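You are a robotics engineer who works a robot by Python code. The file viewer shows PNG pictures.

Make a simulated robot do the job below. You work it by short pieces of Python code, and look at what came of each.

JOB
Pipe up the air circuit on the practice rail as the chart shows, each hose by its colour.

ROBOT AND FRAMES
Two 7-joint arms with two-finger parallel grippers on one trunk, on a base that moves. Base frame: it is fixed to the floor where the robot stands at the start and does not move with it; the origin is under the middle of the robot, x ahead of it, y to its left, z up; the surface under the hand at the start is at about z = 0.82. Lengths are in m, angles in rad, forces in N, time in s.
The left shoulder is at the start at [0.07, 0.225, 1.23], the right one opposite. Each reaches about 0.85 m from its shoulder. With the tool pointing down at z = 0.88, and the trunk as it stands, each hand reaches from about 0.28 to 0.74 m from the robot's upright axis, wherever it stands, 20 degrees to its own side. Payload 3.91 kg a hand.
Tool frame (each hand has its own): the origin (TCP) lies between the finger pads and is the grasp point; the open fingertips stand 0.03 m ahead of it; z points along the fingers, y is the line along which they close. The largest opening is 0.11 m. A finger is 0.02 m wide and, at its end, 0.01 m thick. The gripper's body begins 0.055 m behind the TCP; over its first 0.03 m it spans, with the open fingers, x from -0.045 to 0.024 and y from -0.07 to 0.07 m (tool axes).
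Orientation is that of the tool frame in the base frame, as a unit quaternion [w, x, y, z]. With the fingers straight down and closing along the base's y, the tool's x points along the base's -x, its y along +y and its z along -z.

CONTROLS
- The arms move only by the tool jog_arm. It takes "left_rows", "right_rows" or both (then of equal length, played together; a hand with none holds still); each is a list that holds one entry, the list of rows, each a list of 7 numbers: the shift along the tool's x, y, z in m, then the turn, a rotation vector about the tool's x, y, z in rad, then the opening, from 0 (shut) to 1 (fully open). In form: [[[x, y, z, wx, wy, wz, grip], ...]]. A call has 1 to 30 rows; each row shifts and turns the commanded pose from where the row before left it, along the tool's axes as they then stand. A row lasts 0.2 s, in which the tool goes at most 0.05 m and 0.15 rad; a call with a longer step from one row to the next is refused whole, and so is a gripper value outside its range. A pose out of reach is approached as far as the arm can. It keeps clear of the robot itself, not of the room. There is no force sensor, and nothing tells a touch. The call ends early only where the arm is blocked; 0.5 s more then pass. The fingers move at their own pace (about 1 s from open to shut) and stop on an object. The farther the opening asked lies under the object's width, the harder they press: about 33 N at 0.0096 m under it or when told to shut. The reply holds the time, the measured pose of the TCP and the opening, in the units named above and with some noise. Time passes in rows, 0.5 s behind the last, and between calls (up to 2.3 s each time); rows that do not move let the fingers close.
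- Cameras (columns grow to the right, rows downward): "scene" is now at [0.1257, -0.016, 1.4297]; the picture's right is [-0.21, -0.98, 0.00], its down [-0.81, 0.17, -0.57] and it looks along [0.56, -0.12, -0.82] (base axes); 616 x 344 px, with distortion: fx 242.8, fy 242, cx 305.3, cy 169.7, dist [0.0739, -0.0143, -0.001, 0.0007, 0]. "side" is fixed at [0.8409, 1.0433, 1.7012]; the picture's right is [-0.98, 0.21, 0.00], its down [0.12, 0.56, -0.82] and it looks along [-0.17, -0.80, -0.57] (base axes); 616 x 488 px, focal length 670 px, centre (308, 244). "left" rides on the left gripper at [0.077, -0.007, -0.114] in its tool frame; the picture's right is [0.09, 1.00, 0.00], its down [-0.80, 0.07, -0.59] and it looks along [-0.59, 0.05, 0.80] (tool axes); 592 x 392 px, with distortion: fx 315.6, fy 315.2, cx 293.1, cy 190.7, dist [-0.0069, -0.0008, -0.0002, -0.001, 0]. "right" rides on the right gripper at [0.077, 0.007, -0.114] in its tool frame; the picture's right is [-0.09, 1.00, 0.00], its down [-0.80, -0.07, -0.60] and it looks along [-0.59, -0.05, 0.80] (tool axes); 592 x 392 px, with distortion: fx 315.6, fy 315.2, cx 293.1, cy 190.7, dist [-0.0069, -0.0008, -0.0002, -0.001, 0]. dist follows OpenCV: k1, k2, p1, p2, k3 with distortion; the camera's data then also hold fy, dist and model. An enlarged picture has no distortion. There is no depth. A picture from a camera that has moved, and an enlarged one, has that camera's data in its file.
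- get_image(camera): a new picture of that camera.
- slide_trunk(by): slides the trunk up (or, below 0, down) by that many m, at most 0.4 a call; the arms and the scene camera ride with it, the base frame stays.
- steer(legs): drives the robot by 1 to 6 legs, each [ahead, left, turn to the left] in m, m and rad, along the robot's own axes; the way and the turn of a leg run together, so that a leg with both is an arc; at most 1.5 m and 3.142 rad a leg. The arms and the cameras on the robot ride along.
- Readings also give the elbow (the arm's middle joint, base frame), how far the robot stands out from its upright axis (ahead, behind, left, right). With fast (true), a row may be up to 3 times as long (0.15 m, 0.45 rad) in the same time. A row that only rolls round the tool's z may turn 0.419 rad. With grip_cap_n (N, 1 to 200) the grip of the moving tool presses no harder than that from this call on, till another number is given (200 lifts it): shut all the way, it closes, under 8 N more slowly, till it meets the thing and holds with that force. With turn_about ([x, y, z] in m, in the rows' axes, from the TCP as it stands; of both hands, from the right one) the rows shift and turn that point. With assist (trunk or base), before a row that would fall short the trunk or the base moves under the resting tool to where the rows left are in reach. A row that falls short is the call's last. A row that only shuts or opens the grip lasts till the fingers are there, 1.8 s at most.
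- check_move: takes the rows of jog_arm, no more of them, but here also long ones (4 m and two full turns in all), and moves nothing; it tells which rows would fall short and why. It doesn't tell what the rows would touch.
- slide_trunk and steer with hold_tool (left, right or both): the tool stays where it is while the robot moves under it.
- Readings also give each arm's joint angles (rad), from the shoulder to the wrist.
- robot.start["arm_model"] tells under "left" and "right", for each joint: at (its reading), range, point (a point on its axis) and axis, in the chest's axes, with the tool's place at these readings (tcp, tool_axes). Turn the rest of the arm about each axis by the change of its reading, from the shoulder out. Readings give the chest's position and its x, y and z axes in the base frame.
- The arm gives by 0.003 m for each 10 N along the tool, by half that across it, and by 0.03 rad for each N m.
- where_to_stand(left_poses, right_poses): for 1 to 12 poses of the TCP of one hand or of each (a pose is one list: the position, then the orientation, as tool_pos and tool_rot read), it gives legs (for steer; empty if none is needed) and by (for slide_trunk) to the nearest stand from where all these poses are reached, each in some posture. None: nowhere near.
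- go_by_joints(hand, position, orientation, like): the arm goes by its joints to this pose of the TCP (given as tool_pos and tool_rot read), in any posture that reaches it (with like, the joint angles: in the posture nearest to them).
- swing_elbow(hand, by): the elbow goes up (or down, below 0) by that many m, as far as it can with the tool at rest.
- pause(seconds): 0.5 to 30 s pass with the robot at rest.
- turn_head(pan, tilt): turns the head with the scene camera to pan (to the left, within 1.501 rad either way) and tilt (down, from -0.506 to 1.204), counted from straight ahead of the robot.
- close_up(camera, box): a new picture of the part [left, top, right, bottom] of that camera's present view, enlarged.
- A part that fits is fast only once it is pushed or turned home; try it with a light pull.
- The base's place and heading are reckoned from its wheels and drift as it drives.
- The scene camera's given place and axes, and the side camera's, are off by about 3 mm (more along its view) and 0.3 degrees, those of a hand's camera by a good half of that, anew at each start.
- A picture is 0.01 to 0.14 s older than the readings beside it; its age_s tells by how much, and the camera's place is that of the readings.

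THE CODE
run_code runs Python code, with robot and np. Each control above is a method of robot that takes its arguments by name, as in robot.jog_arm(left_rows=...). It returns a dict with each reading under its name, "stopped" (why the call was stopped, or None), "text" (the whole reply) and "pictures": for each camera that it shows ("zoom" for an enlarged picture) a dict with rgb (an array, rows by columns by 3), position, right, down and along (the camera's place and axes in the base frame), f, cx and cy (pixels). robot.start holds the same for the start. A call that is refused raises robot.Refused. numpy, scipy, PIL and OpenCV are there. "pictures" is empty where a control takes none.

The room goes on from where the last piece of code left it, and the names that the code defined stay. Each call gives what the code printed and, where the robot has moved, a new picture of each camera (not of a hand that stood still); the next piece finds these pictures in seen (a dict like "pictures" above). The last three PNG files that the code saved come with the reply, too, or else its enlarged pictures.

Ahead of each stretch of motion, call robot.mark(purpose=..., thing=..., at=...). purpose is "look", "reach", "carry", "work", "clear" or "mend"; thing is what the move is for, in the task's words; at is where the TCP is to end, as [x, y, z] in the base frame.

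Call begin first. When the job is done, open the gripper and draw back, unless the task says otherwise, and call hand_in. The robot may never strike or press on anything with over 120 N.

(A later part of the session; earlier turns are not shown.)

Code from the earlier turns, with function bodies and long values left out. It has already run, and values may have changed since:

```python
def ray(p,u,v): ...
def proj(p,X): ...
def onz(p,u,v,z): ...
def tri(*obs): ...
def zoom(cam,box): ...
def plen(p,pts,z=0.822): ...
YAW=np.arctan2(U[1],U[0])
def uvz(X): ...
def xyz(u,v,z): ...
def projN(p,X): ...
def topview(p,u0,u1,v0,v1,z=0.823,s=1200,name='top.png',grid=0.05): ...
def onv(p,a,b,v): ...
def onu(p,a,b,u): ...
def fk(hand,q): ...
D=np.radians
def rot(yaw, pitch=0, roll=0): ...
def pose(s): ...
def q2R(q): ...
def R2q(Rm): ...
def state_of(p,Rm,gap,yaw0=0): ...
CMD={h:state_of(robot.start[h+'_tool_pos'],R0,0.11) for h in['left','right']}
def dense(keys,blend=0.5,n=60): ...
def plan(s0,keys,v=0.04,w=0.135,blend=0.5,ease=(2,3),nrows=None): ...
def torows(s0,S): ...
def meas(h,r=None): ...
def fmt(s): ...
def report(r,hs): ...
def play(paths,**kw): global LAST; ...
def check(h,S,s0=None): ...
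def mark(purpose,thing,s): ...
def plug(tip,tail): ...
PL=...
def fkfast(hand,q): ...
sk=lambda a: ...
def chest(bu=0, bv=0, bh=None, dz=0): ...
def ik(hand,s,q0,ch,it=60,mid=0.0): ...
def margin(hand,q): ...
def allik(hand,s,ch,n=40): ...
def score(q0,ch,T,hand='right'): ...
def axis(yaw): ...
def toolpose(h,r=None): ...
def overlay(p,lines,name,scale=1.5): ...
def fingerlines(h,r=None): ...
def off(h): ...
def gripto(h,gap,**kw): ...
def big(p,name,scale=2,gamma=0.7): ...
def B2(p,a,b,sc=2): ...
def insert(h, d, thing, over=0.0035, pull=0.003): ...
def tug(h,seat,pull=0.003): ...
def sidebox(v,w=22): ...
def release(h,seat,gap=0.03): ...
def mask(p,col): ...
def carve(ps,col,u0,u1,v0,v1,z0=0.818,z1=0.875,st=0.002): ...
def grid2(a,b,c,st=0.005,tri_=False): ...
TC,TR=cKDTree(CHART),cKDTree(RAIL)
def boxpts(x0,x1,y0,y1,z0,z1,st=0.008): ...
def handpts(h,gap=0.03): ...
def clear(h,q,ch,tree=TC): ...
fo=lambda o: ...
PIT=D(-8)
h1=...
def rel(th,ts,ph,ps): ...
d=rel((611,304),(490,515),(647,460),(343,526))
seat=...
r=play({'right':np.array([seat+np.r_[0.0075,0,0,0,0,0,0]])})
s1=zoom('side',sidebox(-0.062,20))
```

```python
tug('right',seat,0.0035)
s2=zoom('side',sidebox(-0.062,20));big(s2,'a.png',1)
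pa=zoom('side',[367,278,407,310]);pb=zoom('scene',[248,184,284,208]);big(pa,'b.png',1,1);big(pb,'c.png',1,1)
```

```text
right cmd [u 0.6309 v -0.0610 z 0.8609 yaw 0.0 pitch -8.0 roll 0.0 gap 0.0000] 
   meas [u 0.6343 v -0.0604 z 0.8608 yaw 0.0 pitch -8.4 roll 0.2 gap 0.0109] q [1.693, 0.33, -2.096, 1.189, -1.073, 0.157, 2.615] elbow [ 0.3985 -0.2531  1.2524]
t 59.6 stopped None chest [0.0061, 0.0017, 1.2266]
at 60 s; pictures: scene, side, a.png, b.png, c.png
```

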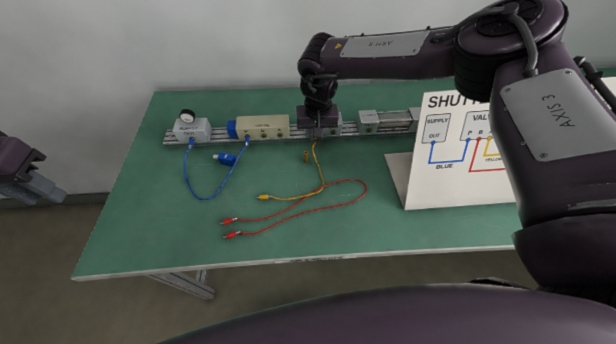

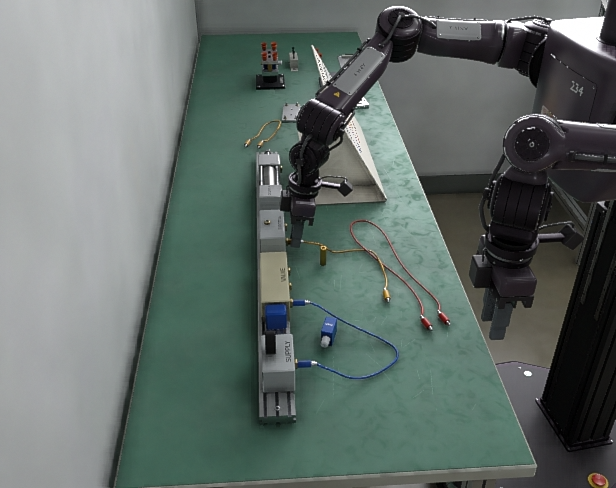

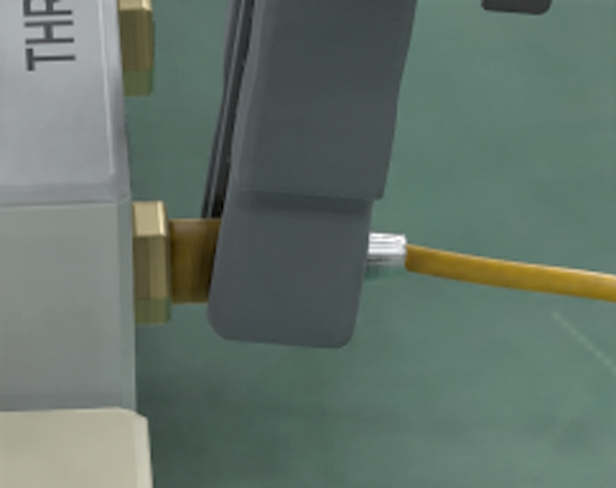

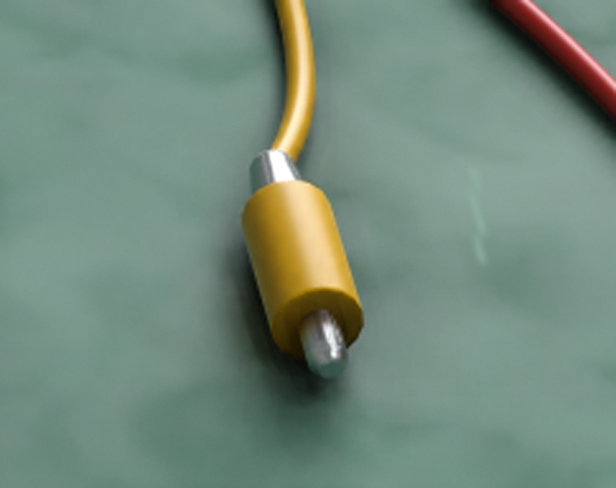

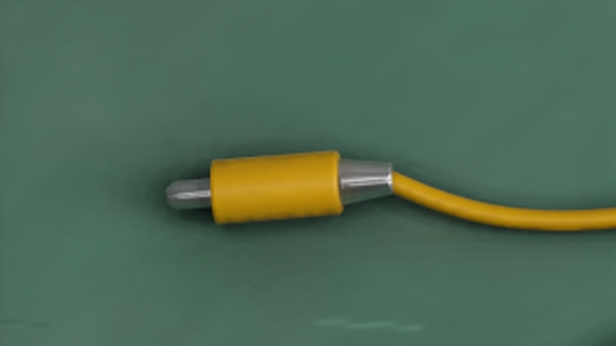

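```python
a,e=tri((pa,327,362),(pb,166,195));b,e2=tri((pa,269,160),(pb,393,178));print(e,e2)
c_,y_=plug(a,b);print(c_,np.degrees(y_))
s=CMD['right'].copy()
mark('clear','yellow hose, first plug',s+np.r_[-0.01,0,0.06,0,0,0,0])
release('right',seat,0.028)
g=c_-0.002*axis(y_);tg=np.r_[g[0],g[1],0.8275,y_,PIT,0,0.03]
s=CMD['right'].copy()
keys=[s+np.r_[-0.004,0,0.065,0,0,0,0],np.r_[0.54,0.02,0.935,y_/2,PIT,0,0.03],np.r_[g[0],g[1],0.885,y_,PIT,0,0.03],tg]
S=plan(s,keys,v=0.03,w=0.14,ease=(2,4))
mark('reach','yellow hose, second plug',tg)
r=play({'right':S})
hg=zoom('right',[220,70,370,190]);big(hg,'c.png',1,1)
r=gripto('right',0)
if 0.009<r['right_finger_gap']<0.015:
    s=CMD['right'].copy()
    end=np.r_[0.617,0.0475,0.8608,0,PIT,0,0]
    keys=[s+np.r_[0.003,-0.008,0.036,D(-8),0,0,0],np.r_[0.52,0.052,0.868,D(35),PIT,0,0],np.r_[0.585,0.0475,0.862,0,PIT,0,0],end]
    S=plan(s,keys,v=0.018,w=0.12);check('right',S)
    mark('carry','yellow hose to valve A',end+np.r_[0.02,0,0,0,0,0,0])
    r=play({'right':S})
    h1=zoom('right',[250,155,340,225]);s1=zoom('side',sidebox(0.047,20));big(h1,'a.png');big(s1,'b.png')
```

```text
[0.0005 0.0005] [0.0007 0.0007]
[0.456  0.0955 0.8259] 90.91650167067243
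right cmd [u 0.6334 v -0.0610 z 0.8609 yaw 0.0 pitch -8.0 roll 0.0 gap 0.0280] 
   meas [u 0.6324 v -0.0624 z 0.8589 yaw -0.1 pitch -7.9 roll 0.2 gap 0.0283] q [1.689, 0.325, -2.096, 1.176, -1.077, 0.168, 2.608] elbow [ 0.3952 -0.2504  1.2503]
t 60.4 stopped None chest [0.0048, 0.0012, 1.2271]
right cmd [u 0.4560 v 0.0935 z 0.8275 yaw 90.9 pitch -8.0 roll 0.0 gap 0.0300] 
   meas [u 0.4546 v 0.0931 z 0.8266 yaw 90.8 pitch -7.9 roll 0.2 gap 0.0292] q [1.754, 0.101, -2.187, 1.564, -0.833, 0.182, 1.609] elbow [ 0.3948 -0.19    1.269 ]
t 64.4 stopped None chest [0.005, 0.0023, 1.2249]
right cmd [u 0.4560 v 0.0935 z 0.8275 yaw 90.9 pitch -8.0 roll 0.0 gap 0.0000] 
   meas [u 0.4544 v 0.0933 z 0.8269 yaw 90.8 pitch -7.9 roll 0.2 gap 0.0110] q [1.754, 0.101, -2.187, 1.564, -0.834, 0.182, 1.611] elbow [ 0.3948 -0.19    1.269 ]
t 65.2 stopped None chest [0.005, 0.0022, 1.2249]
every row is in reach
right cmd [u 0.6170 v 0.0475 z 0.8608 yaw 0.0 pitch -8.0 roll 0.0 gap 0.0000] 
   meas [u 0.6158 v 0.0486 z 0.8596 yaw 0.1 pitch -8.0 roll 0.2 gap 0.0110] q [1.655, 0.044, -2.051, 0.99, -1.14, 0.199, 2.709] elbow [ 0.3953 -0.1678  1.2358]
t 69.3 stopped None chest [0.0056, 0.0021, 1.2203]
at 69 s; pictures: scene, right, side, c.png, a.png, b.png
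```

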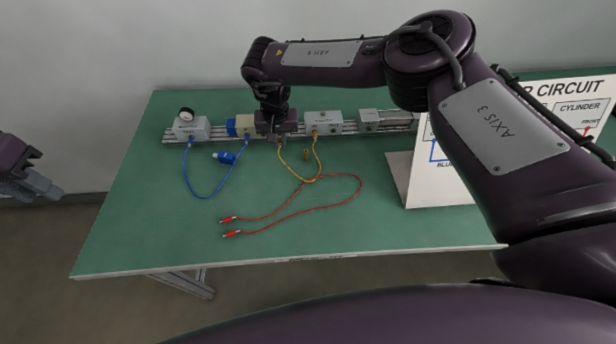

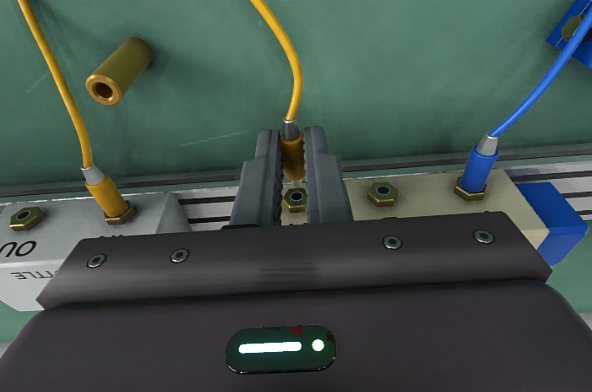

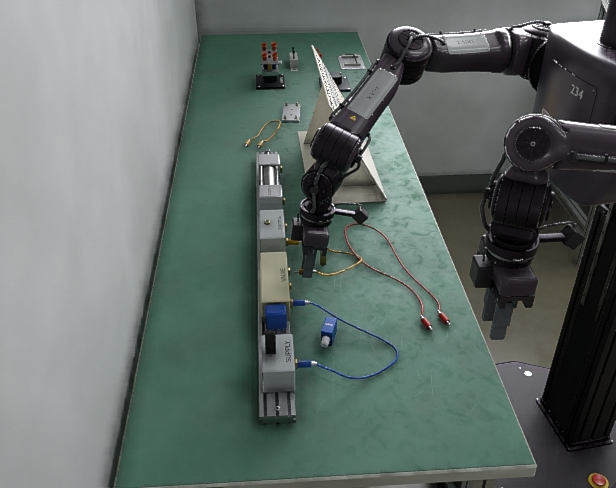

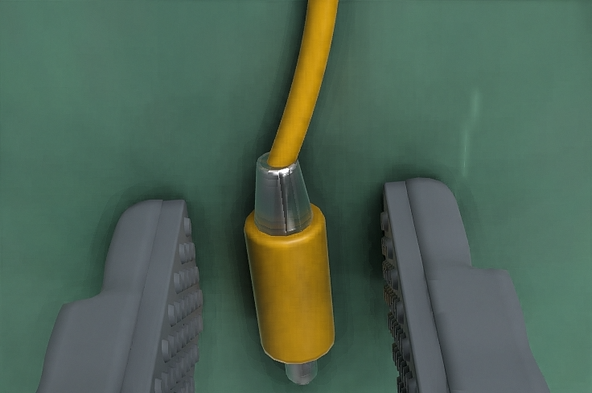

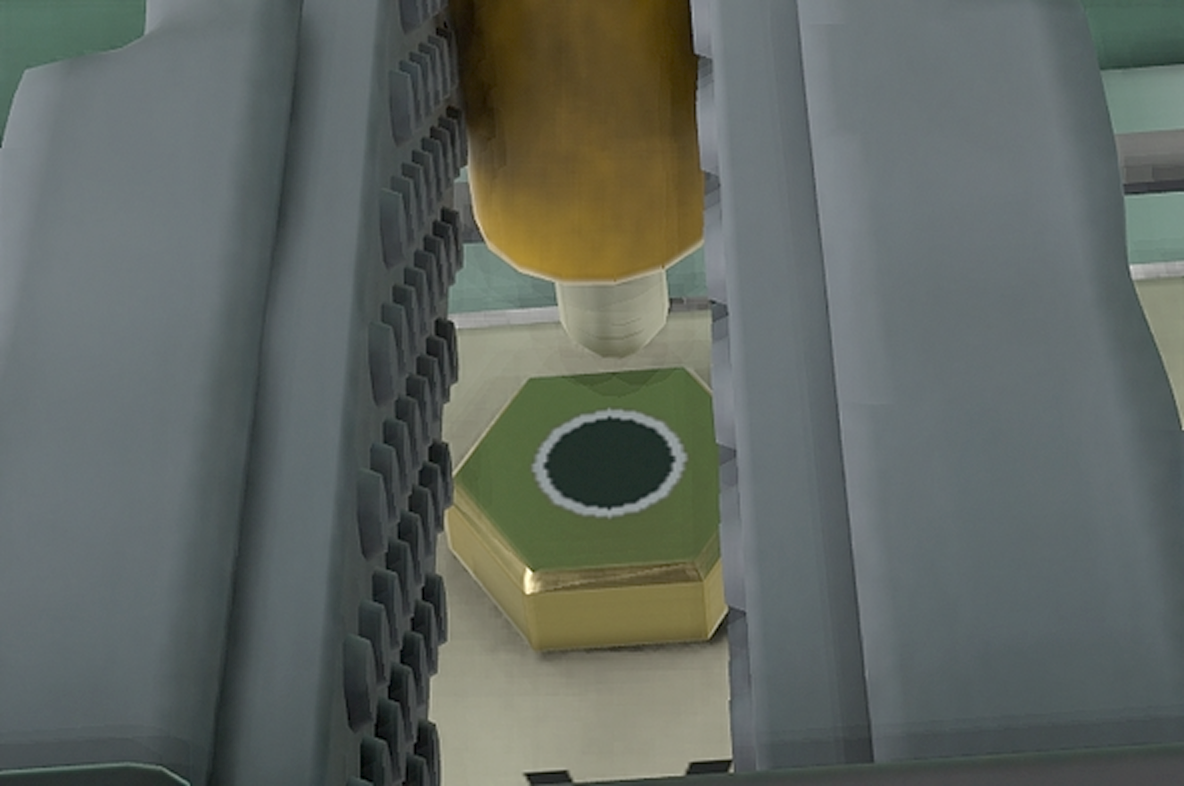

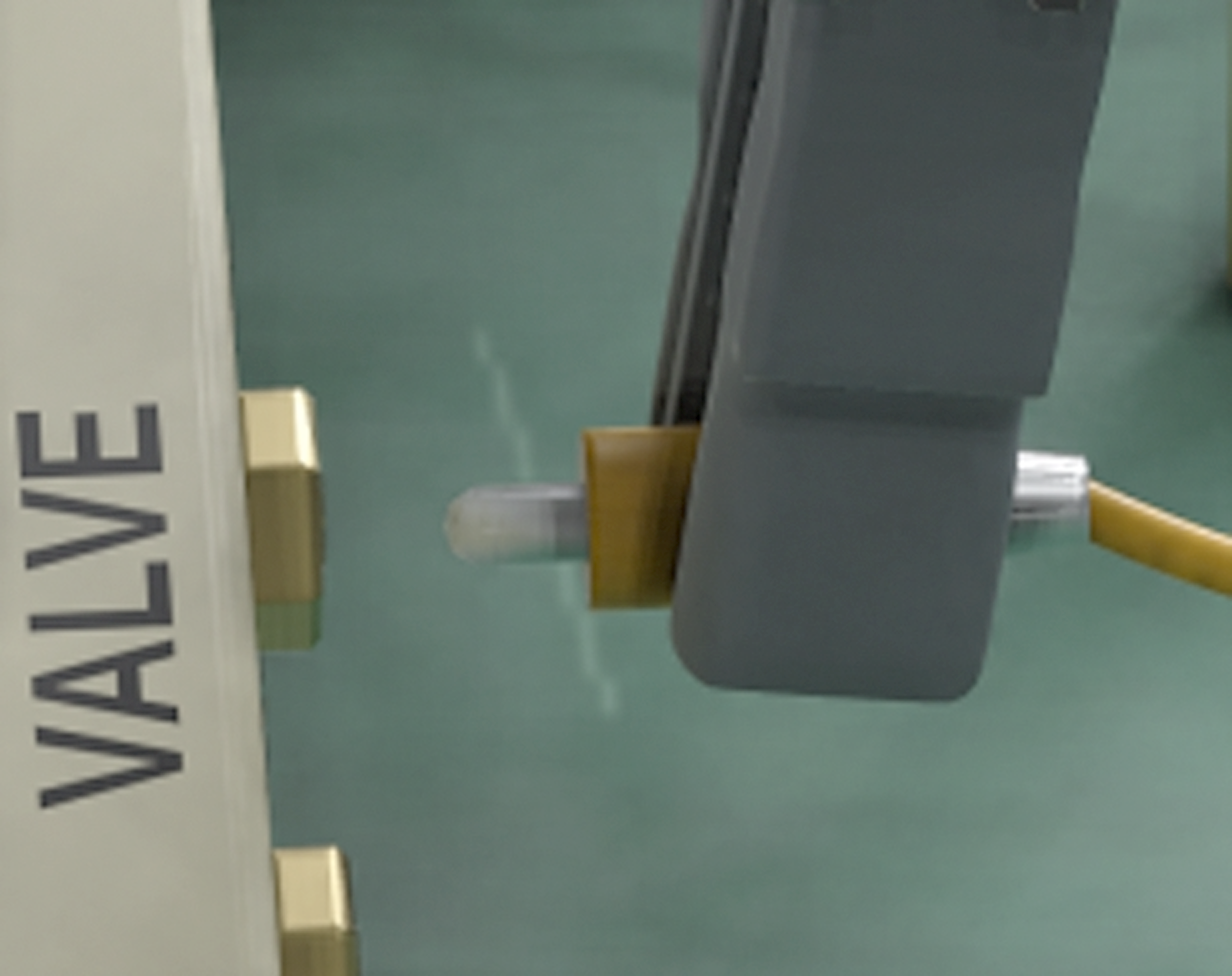

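```python
d=rel((614,303),(484,523),(609,463),(323,519))
if np.abs(d[1:]).max()<0.003:
    seat=insert('right',d,'yellow hose into valve A',over=0.0075)
    s1=zoom('side',sidebox(0.047,20));big(s1,'a.png',1)
```

```text
tip [0.639  0.0484 0.8591] [0.0001 0.0001] port [0.6499 0.0474 0.8594] [0.0002 0.0002] port-tip [10.9008 -1.0568  0.2044]
right cmd [u 0.6421 v 0.0464 z 0.8610 yaw 0.0 pitch -8.0 roll 0.0 gap 0.0000] 
   meas [u 0.6346 v 0.0481 z 0.8613 yaw 0.2 pitch -6.9 roll 0.2 gap 0.0110] q [1.623, -0.037, -2.089, 0.792, -1.148, 0.295, 2.613] elbow [ 0.3922 -0.1432  1.2268]
t 71.4 stopped None chest [0.0012, 0.0021, 1.2202]
at 71 s; pictures: scene, right, side, a.png
```

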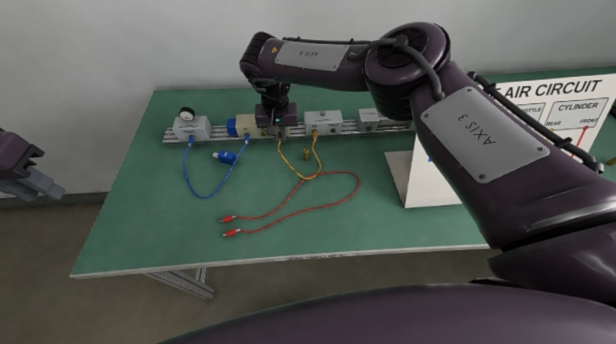

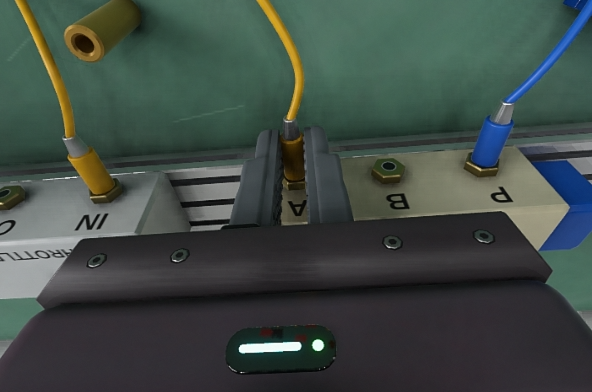

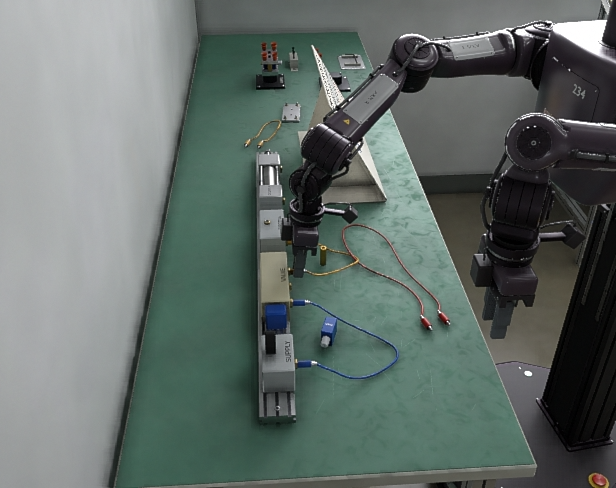

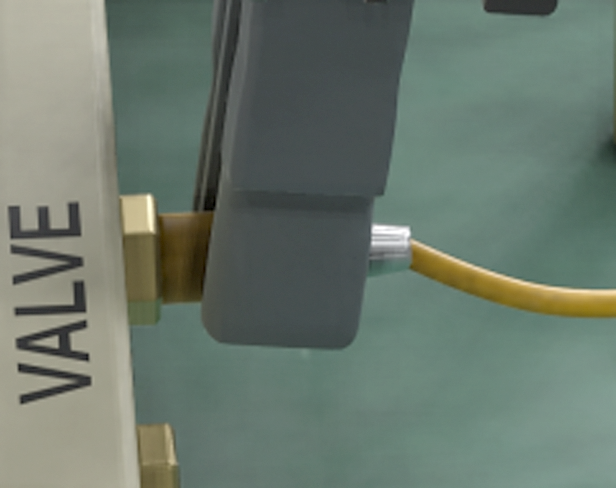

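```python
tug('right',seat,0.0035)
s2=zoom('side',sidebox(0.047,20));big(s2,'a.png',1)
pa=zoom('side',[410,300,460,340]);pb=zoom('scene',[210,210,255,242]);big(pa,'b.png',1,1);big(pb,'c.png',1,1)
```

```text
right cmd [u 0.6311 v 0.0464 z 0.8610 yaw 0.0 pitch -8.0 roll 0.0 gap 0.0000] 
   meas [u 0.6335 v 0.0472 z 0.8605 yaw 0.4 pitch -8.4 roll 0.4 gap 0.0110] q [1.637, 0.01, -2.061, 0.887, -1.138, 0.229, 2.651] elbow [ 0.3959 -0.1587  1.235 ]
t 72.2 stopped None chest [0.0056, 0.0023, 1.2191]
at 72 s; pictures: scene, side, a.png, b.png, c.png
```

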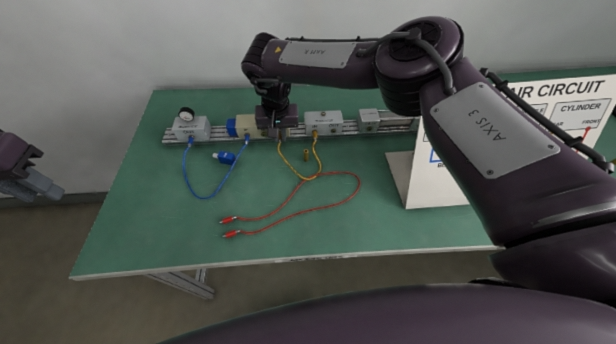

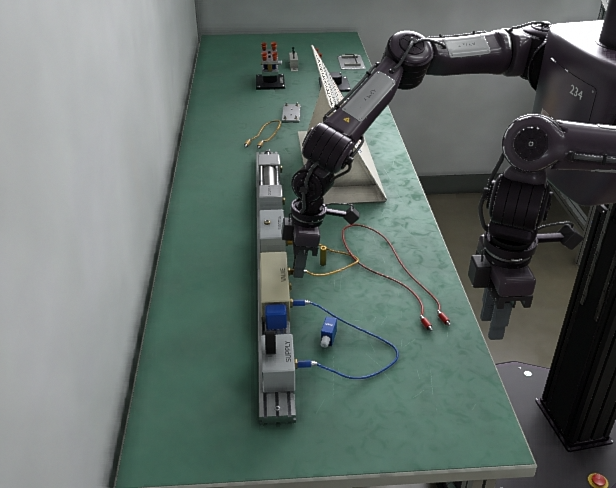

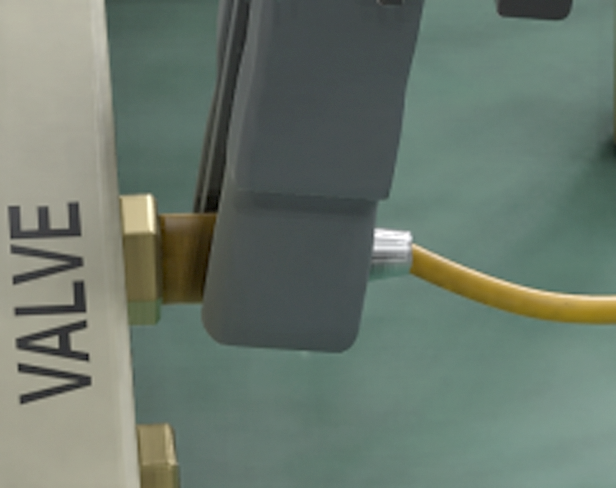

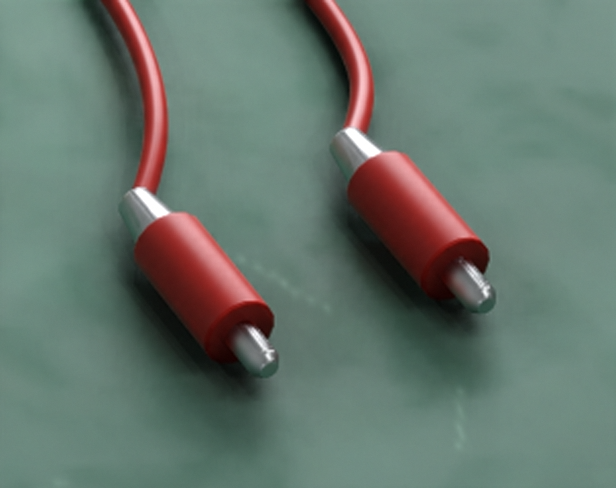

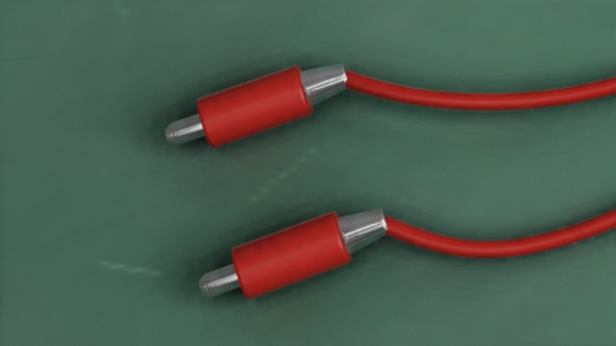

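```python
c_,y_=PL['R1'];PIT=D(-11)
g=c_-0.002*axis(y_);tg=np.r_[g[0],g[1],0.8282,y_,PIT,0,0.03]
end=np.r_[0.617,0.0972,0.8615,0,PIT,0,0]
s=seat.copy();s[6]=0.028
keys=[s+np.r_[-0.005,0,0.065,0,0,0,0],np.r_[0.51,0.115,0.935,y_/2,PIT,0,0.03],np.r_[g[0],g[1],0.885,y_,PIT,0,0.03],tg]
def carry_keys(s):return [s+np.r_[0.003,-0.005,0.038,D(-8),0,0,0],np.r_[0.49,0.125,0.875,D(45),PIT,0,0],np.r_[0.58,0.0972,0.863,0,PIT,0,0],end]
rr=check('right',np.array(keys+carry_keys(tg)+[end+np.r_[0.026,0,0,0,0,0,0]]))
if 'every row' in rr['text']:
    mark('clear','yellow hose',keys[0])
    release('right',seat,0.028)
    S=plan(CMD['right'],keys,v=0.03,w=0.14,ease=(2,4))
    mark('reach','red hose, first plug',tg)
    r=play({'right':S})
    hg=zoom('right',[220,70,370,190]);big(hg,'c.png',1,1)
    r=gripto('right',0)
    if 0.009<r['right_finger_gap']<0.015:
        s=CMD['right'].copy()
        S=plan(s,carry_keys(s),v=0.022,w=0.13)
        mark('carry','red hose to valve B',end+np.r_[0.02,0,0,0,0,0,0])
        r=play({'right':S})
        h1=zoom('right',[250,155,340,225]);s1=zoom('side',sidebox(0.097,20));big(h1,'a.png');big(s1,'b.png')
```

```text
every row is in reach
right cmd [u 0.6336 v 0.0464 z 0.8610 yaw 0.0 pitch -8.0 roll 0.0 gap 0.0280] 
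   meas [u 0.6332 v 0.0468 z 0.8607 yaw 0.0 pitch -8.0 roll 0.1 gap 0.0279] q [1.634, -0.002, -2.065, 0.866, -1.145, 0.239, 2.648] elbow [ 0.3952 -0.1554  1.2297]
t 73.0 stopped None chest [0.0058, 0.0015, 1.2195]
right cmd [u 0.3933 v 0.1840 z 0.8282 yaw 107.2 pitch -11.0 roll 0.0 gap 0.0300] 
   meas [u 0.3940 v 0.1844 z 0.8284 yaw 107.2 pitch -11.1 roll -0.1 gap 0.0298] q [1.719, -0.127, -2.149, 1.475, -0.789, 0.215, 1.494] elbow [ 0.3854 -0.1169  1.261 ]
t 77.9 stopped None chest [0.0049, 0.003, 1.2282]
right cmd [u 0.3933 v 0.1840 z 0.8282 yaw 107.2 pitch -11.0 roll 0.0 gap 0.0000] 
   meas [u 0.3939 v 0.1846 z 0.8286 yaw 107.3 pitch -11.1 roll 0.1 gap 0.0111] q [1.719, -0.127, -2.149, 1.473, -0.791, 0.216, 1.494] elbow [ 0.3854 -0.1169  1.261 ]
t 78.7 stopped None chest [0.0049, 0.003, 1.2282]
right cmd [u 0.6170 v 0.0972 z 0.8615 yaw 0.0 pitch -11.0 roll 0.0 gap 0.0000] 
   meas [u 0.6169 v 0.0962 z 0.8595 yaw 0.2 pitch -11.1 roll -0.2 gap 0.0111] q [1.576, -0.106, -1.993, 0.812, -1.169, 0.115, 2.684] elbow [ 0.3867 -0.1241  1.2235]
t 83.7 stopped None chest [0.0053, 0.0021, 1.2296]
at 84 s; pictures: scene, right, side, c.png, a.png, b.png
```

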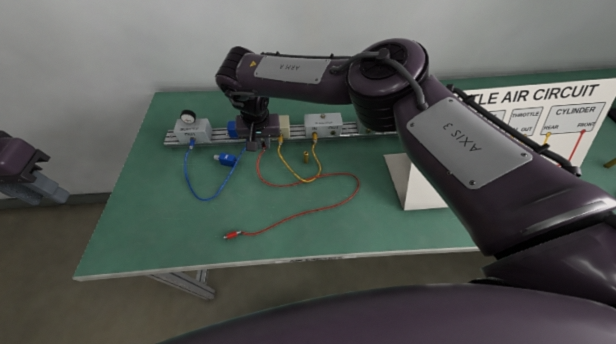

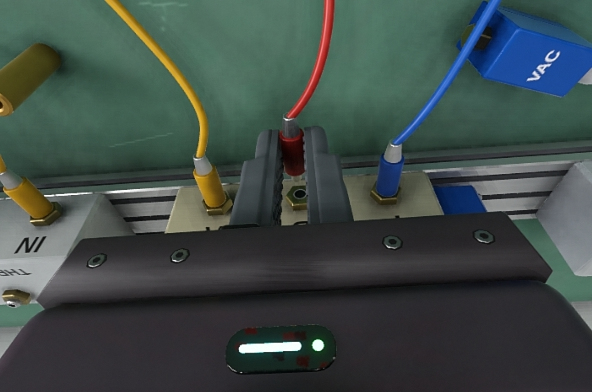

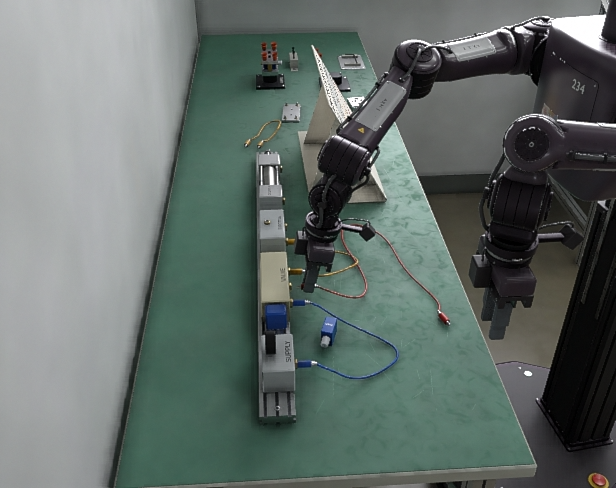

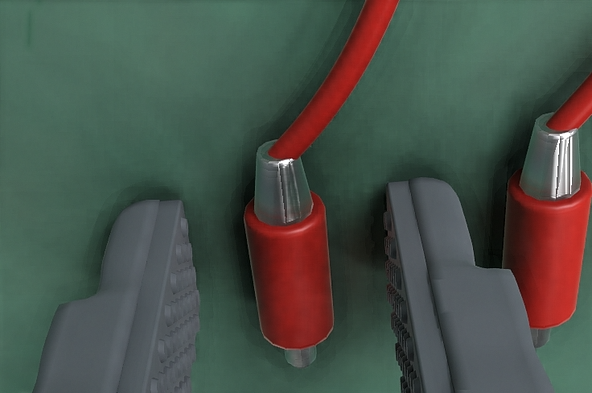

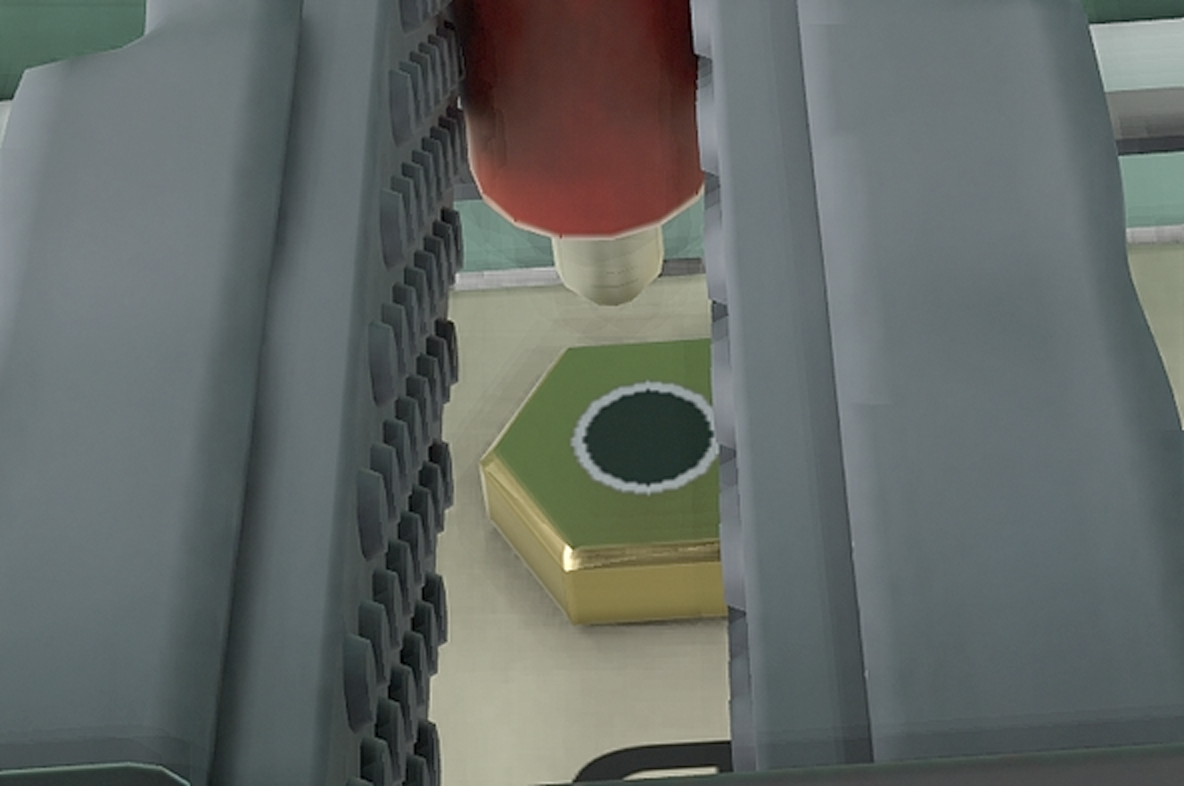

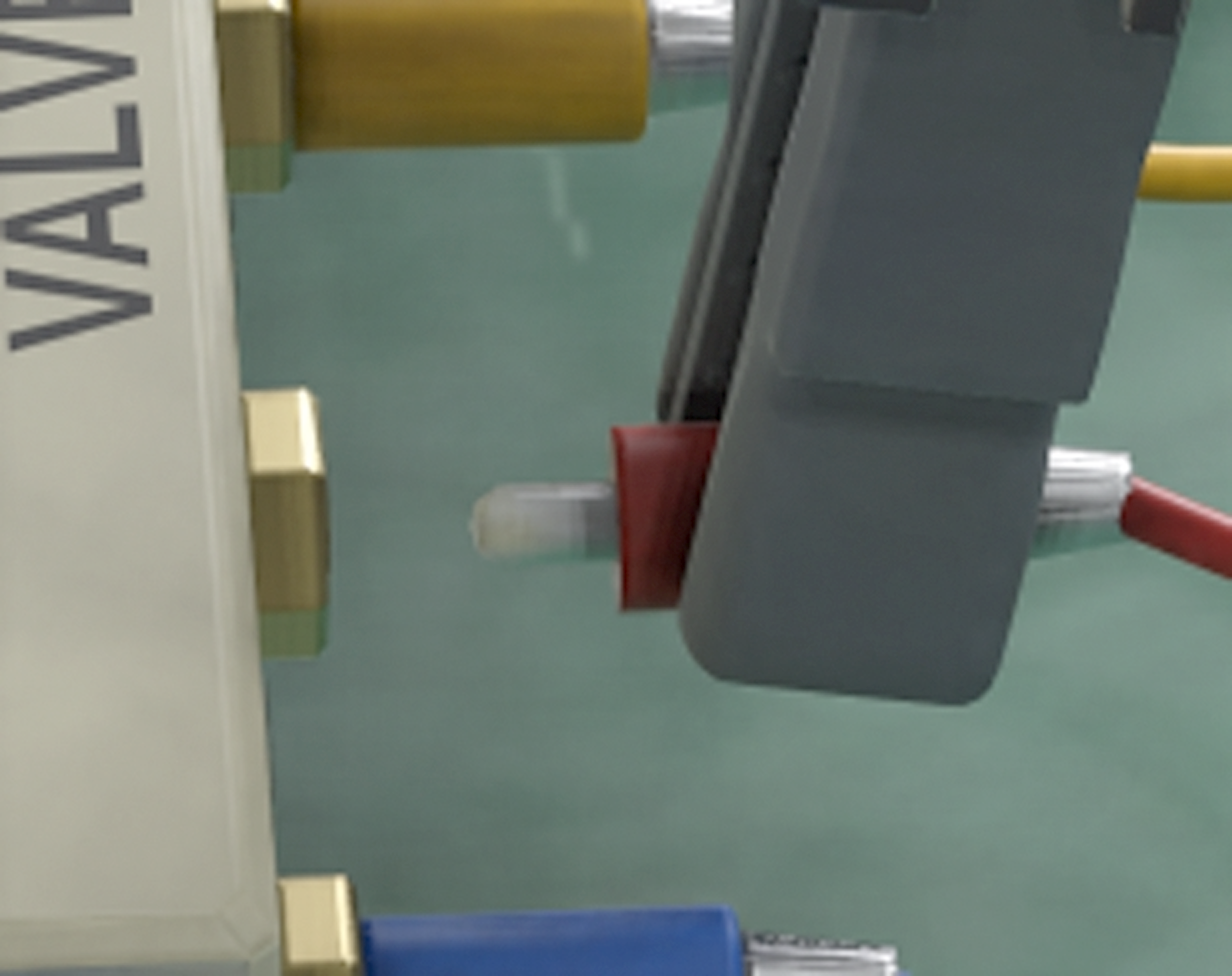

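```python
d=rel((608,251),(511,521),(648,437),(328,523))
if np.abs(d[1:]).max()<0.003:
    seat=insert('right',d,'red hose into valve B',over=0.0075)
    s1=zoom('side',sidebox(0.097,20));big(s1,'a.png',1)
```

```text
tip [0.6382 0.0965 0.8586] [0.0007 0.0007] port [0.6503 0.0977 0.8602] [0.0007 0.0007] port-tip [12.1123  1.1629  1.5431]
right cmd [u 0.6433 v 0.0984 z 0.8630 yaw 0.0 pitch -11.0 roll 0.0 gap 0.0000] 
   meas [u 0.6366 v 0.0970 z 0.8632 yaw 0.2 pitch -10.0 roll -0.1 gap 0.0111] q [1.538, -0.222, -2.054, 0.545, -1.178, 0.237, 2.567] elbow [ 0.3738 -0.0915  1.211 ]
t 85.9 stopped None chest [0.002, 0.002, 1.2304]
at 86 s; pictures: scene, right, side, a.png
```

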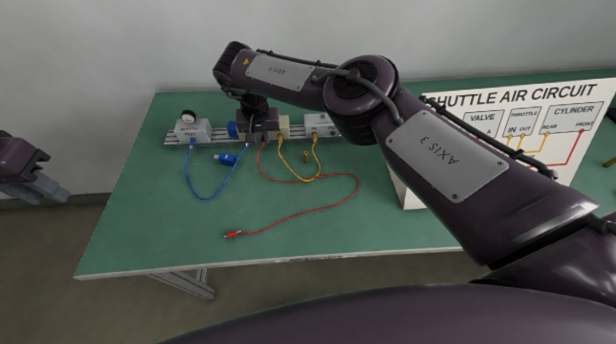

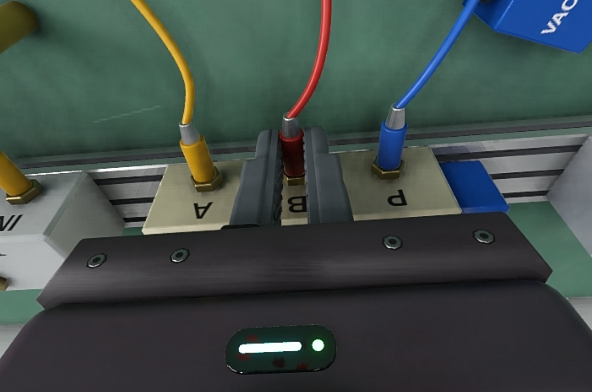

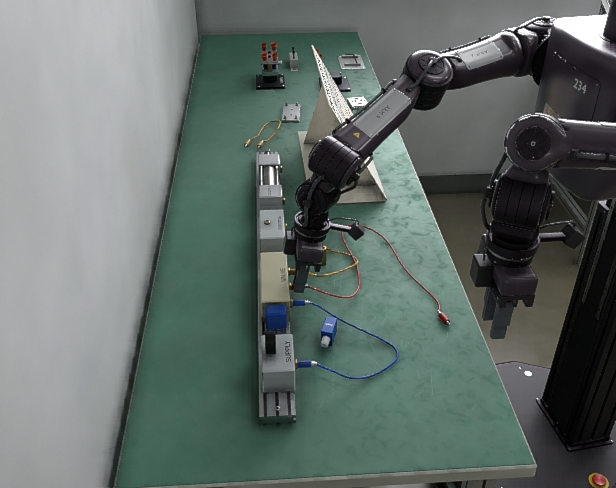

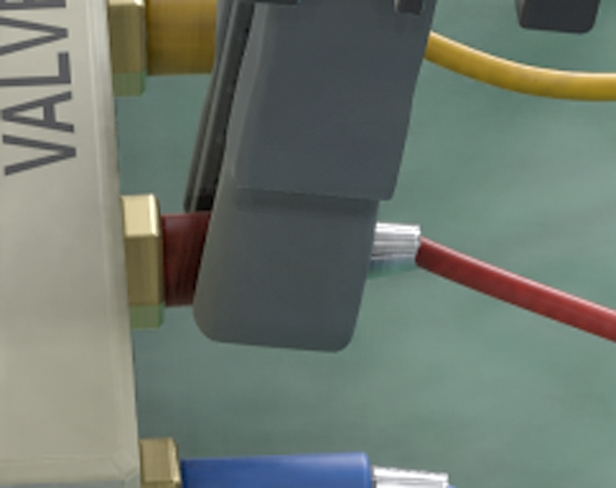

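```python
tug('right',seat,0.0035)
s2=zoom('side',sidebox(0.097,20));big(s2,'a.png',1)
qf=np.array([1.7,0.36,-2.1,1.27,-1.07,0.14,2.6])
def evalpose(s,ch,q0=qf,h='right',mid=0.3):
    q,e,W=ik(h,s,q0,ch,mid=mid,it=50);return q,e,W
for bu,bv,bh,dz in[(0.1,0,YAW,0),(0.1,-0.1,YAW,0),(0.1,-0.2,YAW,0),(0.1,-0.2,YAW,0.08),(0.13,-0.1,YAW,0.08),(0.13,-0.3,YAW,0.08),(0.12,0,YAW-0.4,0.05),(0.12,-0.1,YAW-0.4,0.05)]:
  ch=chest(bu,bv,bh,dz)
  for pit,rol in[(0,0),(8,0),(15,0),(12,-15),(12,15)]:
    s=np.r_[0.617,-0.3935,0.86,0,D(pit),D(rol),0.012];s2_=s+np.r_[0.024,0,0,0,0,0,0]
    q,e,W=evalpose(s,ch);q2,e2,_=evalpose(s2_,ch,q)
    print((bu,bv,round(bh,2),dz),pit,rol,'e %.3f m %.2f'%(max(e,e2),min(margin('right',q),margin('right',q2))),fo(clear('right',q,ch)),'rail %.3f'%min(clear('right',q2,ch,TR).values()),np.round(q,2))
```

```text
right cmd [u 0.6323 v 0.0984 z 0.8630 yaw 0.0 pitch -11.0 roll 0.0 gap 0.0000] 
   meas [u 0.6356 v 0.0969 z 0.8620 yaw -0.0 pitch -11.4 roll 0.1 gap 0.0111] q [1.559, -0.161, -2.009, 0.674, -1.169, 0.155, 2.62] elbow [ 0.3838 -0.1064  1.2168]
t 86.7 stopped None chest [0.0082, 0.0019, 1.2311]
(0.1, 0, np.float64(-0.14), 0) 0 0 e 0.000 m 0.29 fing 0.037 body 0.049 cam 0.004 wrist 0.017 fore 0.036 upper 0.194 rail 0.006 [ 1.76  0.96 -2.15  1.41 -1.17  0.17  2.02]
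(0.1, 0, np.float64(-0.14), 0) 8 0 e 0.000 m 0.22 fing 0.038 body 0.061 cam 0.016 wrist 0.048 fore 0.047 upper 0.173 rail 0.002 [ 1.76  0.8  -2.24  1.23 -1.24  0.35  1.98]
(0.1, 0, np.float64(-0.14), 0) 15 0 e 0.000 m 0.13 fing 0.039 body 0.071 cam 0.029 wrist 0.075 fore 0.052 upper 0.150 rail 0.001 [ 1.73  0.65 -2.33  1.03 -1.31  0.54  1.9 ]
(0.1, 0, np.float64(-0.14), 0) 12 -15 e 0.000 m 0.12 fing 0.034 body 0.064 cam 0.026 wrist 0.065 fore 0.049 upper 0.154 rail 0.001 [ 1.76  0.61 -2.34  1.18 -1.34  0.28  2.12]
(0.1, 0, np.float64(-0.14), 0) 12 15 e 0.000 m 0.21 fing 0.033 body 0.069 cam 0.023 wrist 0.063 fore 0.041 upper 0.155 rail 0.001 [ 1.7   0.75 -2.29  0.98 -1.24  0.72  1.75]
(0.1, -0.1, np.float64(-0.14), 0) 0 0 e 0.000 m 0.31 fing 0.037 body 0.049 cam 0.004 wrist 0.017 fore 0.038 upper 0.176 rail 0.006 [ 1.77  0.81 -2.14  1.55 -1.15  0.14  2.3 ]
(0.1, -0.1, np.float64(-0.14), 0) 8 0 e 0.000 m 0.26 fing 0.038 body 0.061 cam 0.016 wrist 0.047 fore 0.050 upper 0.164 rail 0.002 [ 1.78  0.68 -2.21  1.38 -1.21  0.34  2.25]
(0.1, -0.1, np.float64(-0.14), 0) 15 0 e 0.000 m 0.19 fing 0.039 body 0.071 cam 0.029 wrist 0.073 fore 0.056 upper 0.151 rail 0.001 [ 1.76  0.54 -2.3   1.21 -1.26  0.52  2.18]
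(0.1, -0.1, np.float64(-0.14), 0) 12 -15 e 0.000 m 0.14 fing 0.034 body 0.064 cam 0.026 wrist 0.063 fore 0.052 upper 0.151 rail 0.001 [ 1.78  0.42 -2.34  1.27 -1.31  0.35  2.36]
(0.1, -0.1, np.float64(-0.14), 0) 12 15 e 0.000 m 0.30 fing 0.033 body 0.069 cam 0.023 wrist 0.060 fore 0.044 upper 0.158 rail 0.001 [ 1.72  0.73 -2.2   1.23 -1.16  0.61  2.05]
(0.1, -0.2, np.float64(-0.14), 0) 0 0 e 0.000 m 0.33 fing 0.037 body 0.049 cam 0.004 wrist 0.016 fore 0.039 upper 0.154 rail 0.006 [ 1.74  0.6  -2.1   1.57 -1.14  0.14  2.53]
(0.1, -0.2, np.float64(-0.14), 0) 8 0 e 0.000 m 0.29 fing 0.038 body 0.061 cam 0.016 wrist 0.045 fore 0.051 upper 0.150 rail 0.002 [ 1.76  0.48 -2.17  1.41 -1.18  0.35  2.48]
(0.1, -0.2, np.float64(-0.14), 0) 15 0 e 0.000 m 0.24 fing 0.039 body 0.071 cam 0.029 wrist 0.069 fore 0.057 upper 0.144 rail 0.001 [ 1.75  0.37 -2.25  1.25 -1.21  0.55  2.4 ]
(0.1, -0.2, np.float64(-0.14), 0) 12 -15 e 0.000 m 0.15 fing 0.034 body 0.064 cam 0.026 wrist 0.057 fore 0.050 upper 0.144 rail 0.001 [ 1.77  0.19 -2.33  1.23 -1.3   0.46  2.54]
(0.1, -0.2, np.float64(-0.14), 0) 12 15 e 0.000 m 0.36 fing 0.033 body 0.069 cam 0.023 wrist 0.057 fore 0.045 upper 0.144 rail 0.001 [ 1.7   0.6  -2.12  1.34 -1.1   0.54  2.3 ]
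(0.1, -0.2, np.float64(-0.14), 0.08) 0 0 e 0.000 m 0.38 fing 0.037 body 0.049 cam 0.004 wrist 0.018 fore 0.045 upper 0.170 rail 0.006 [ 1.52  0.56 -2.05  1.42 -1.07  0.03  2.45]
(0.1, -0.2, np.float64(-0.14), 0.08) 8 0 e 0.000 m 0.33 fing 0.038 body 0.061 cam 0.016 wrist 0.048 fore 0.059 upper 0.165 rail 0.002 [ 1.54  0.44 -2.12  1.25 -1.12  0.25  2.4 ]
(0.1, -0.2, np.float64(-0.14), 0.08) 15 0 e 0.000 m 0.27 fing 0.039 body 0.071 cam 0.029 wrist 0.073 fore 0.066 upper 0.157 rail 0.001 [ 1.53  0.32 -2.2   1.06 -1.18  0.45  2.33]
(0.1, -0.2, np.float64(-0.14), 0.08) 12 -15 e 0.000 m 0.16 fing 0.034 body 0.064 cam 0.026 wrist 0.062 fore 0.059 upper 0.154 rail 0.001 [ 1.54  0.16 -2.27  1.03 -1.28  0.33  2.47]
(0.1, -0.2, np.float64(-0.14), 0.08) 12 15 e 0.000 m 0.41 fing 0.033 body 0.069 cam 0.023 wrist 0.059 fore 0.055 upper 0.162 rail 0.001 [ 1.49  0.54 -2.08  1.17 -1.03  0.48  2.23]
(0.13, -0.1, np.float64(-0.14), 0.08) 0 0 e 0.000 m 0.40 fing 0.037 body 0.049 cam 0.004 wrist 0.018 fore 0.046 upper 0.186 rail 0.006 [ 1.54  0.85 -2.07  1.54 -1.05 -0.01  2.27]
(0.13, -0.1, np.float64(-0.14), 0.08) 8 0 e 0.000 m 0.33 fing 0.038 body 0.061 cam 0.016 wrist 0.049 fore 0.062 upper 0.176 rail 0.002 [ 1.56  0.72 -2.13  1.38 -1.12  0.18  2.24]
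(0.13, -0.1, np.float64(-0.14), 0.08) 15 0 e 0.000 m 0.27 fing 0.039 body 0.071 cam 0.029 wrist 0.075 fore 0.072 upper 0.165 rail 0.001 [ 1.56  0.6  -2.2   1.21 -1.18  0.36  2.19]
(0.13, -0.1, np.float64(-0.14), 0.08) 12 -15 e 0.000 m 0.20 fing 0.034 body 0.064 cam 0.026 wrist 0.065 fore 0.068 upper 0.162 rail 0.001 [ 1.58  0.47 -2.25  1.26 -1.26  0.18  2.39]
(0.13, -0.1, np.float64(-0.14), 0.08) 12 15 e 0.000 m 0.38 fing 0.033 body 0.069 cam 0.023 wrist 0.062 fore 0.057 upper 0.172 rail 0.001 [ 1.52  0.77 -2.12  1.24 -1.06  0.47  2.05]
(0.13, -0.3, np.float64(-0.14), 0.08) 0 0 e 0.000 m 0.34 fing 0.037 body 0.049 cam 0.004 wrist 0.019 fore 0.049 upper 0.137 rail 0.006 [ 1.47  0.37 -1.98  1.46 -1.12 -0.04  2.67]
(0.13, -0.3, np.float64(-0.14), 0.08) 8 0 e 0.000 m 0.32 fing 0.038 body 0.061 cam 0.016 wrist 0.048 fore 0.064 upper 0.141 rail 0.002 [ 1.51  0.28 -2.05  1.3  -1.15  0.19  2.62]
(0.13, -0.3, np.float64(-0.14), 0.08) 15 0 e 0.000 m 0.29 fing 0.039 body 0.071 cam 0.029 wrist 0.072 fore 0.072 upper 0.141 rail 0.001 [ 1.52  0.18 -2.13  1.14 -1.17  0.4   2.55]
(0.13, -0.3, np.float64(-0.14), 0.08) 12 -15 e 0.000 m 0.15 fing 0.034 body 0.064 cam 0.026 wrist 0.060 fore 0.060 upper 0.141 rail 0.001 [ 1.52 -0.04 -2.24  1.03 -1.3   0.36  2.66]
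(0.13, -0.3, np.float64(-0.14), 0.08) 12 15 e 0.000 m 0.43 fing 0.033 body 0.069 cam 0.023 wrist 0.060 fore 0.060 upper 0.136 rail 0.001 [ 1.46  0.43 -2.    1.3  -1.01  0.35  2.45]
(0.12, 0, np.float64(-0.54), 0.05) 0 0 e 0.000 m 0.35 fing 0.037 body 0.049 cam 0.004 wrist 0.016 fore 0.033 upper 0.206 rail 0.006 [ 1.56  0.25 -2.15  0.92 -1.09  0.33  1.93]
(0.12, 0, np.float64(-0.54), 0.05) 8 0 e 0.010 m 0.00 fing 0.038 body 0.061 cam 0.016 wrist 0.048 fore 0.035 upper 0.169 rail 0.008 [ 1.5   0.   -2.35  0.55 -1.19  0.64  1.82]
(0.12, 0, np.float64(-0.54), 0.05) 15 0 e 0.034 m 0.00 fing 0.027 body 0.054 cam 0.010 wrist 0.050 fore 0.033 upper 0.164 rail 0.021 [ 1.5  -0.06 -2.47  0.51 -1.23  0.77  1.82]
(0.12, 0, np.float64(-0.54), 0.05) 12 -15 e 0.022 m 0.05 fing 0.031 body 0.059 cam 0.020 wrist 0.060 fore 0.017 upper 0.134 rail 0.014 [ 1.35 -0.24 -2.48  0.19 -1.4   0.55  1.74]
(0.12, 0, np.float64(-0.54), 0.05) 12 15 e 0.030 m 0.00 fing 0.030 body 0.057 cam 0.010 wrist 0.040 fore 0.021 upper 0.169 rail 0.017 [ 1.49  0.03 -2.54  0.5  -1.01  1.05  1.84]
(0.12, -0.1, np.float64(-0.54), 0.05) 0 0 e 0.000 m 0.35 fing 0.037 body 0.049 cam 0.004 wrist 0.016 fore 0.035 upper 0.198 rail 0.006 [ 1.58  0.14 -2.11  1.07 -1.09  0.26  2.16]
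(0.12, -0.1, np.float64(-0.54), 0.05) 8 0 e 0.000 m 0.14 fing 0.038 body 0.061 cam 0.016 wrist 0.046 fore 0.042 upper 0.177 rail 0.002 [ 1.55 -0.05 -2.24  0.78 -1.18  0.51  2.06]
(0.12, -0.1, np.float64(-0.54), 0.05) 15 0 e 0.020 m 0.00 fing 0.035 body 0.065 cam 0.023 wrist 0.066 fore 0.026 upper 0.141 rail 0.012 [ 1.41 -0.29 -2.51  0.31 -1.35  0.86  1.84]
(0.12, -0.1, np.float64(-0.54), 0.05) 12 -15 e 0.016 m 0.00 fing 0.034 body 0.064 cam 0.026 wrist 0.059 fore 0.023 upper 0.148 rail 0.010 [ 1.46 -0.35 -2.55  0.47 -1.32  0.64  2.07]
(0.12, -0.1, np.float64(-0.54), 0.05) 12 15 e 0.022 m 0.13 fing 0.033 body 0.069 cam 0.023 wrist 0.054 fore 0.029 upper 0.165 rail 0.012 [ 1.51 -0.08 -2.43  0.58 -1.05  0.96  1.97]
at 87 s; pictures: scene, left, side, a.png
```

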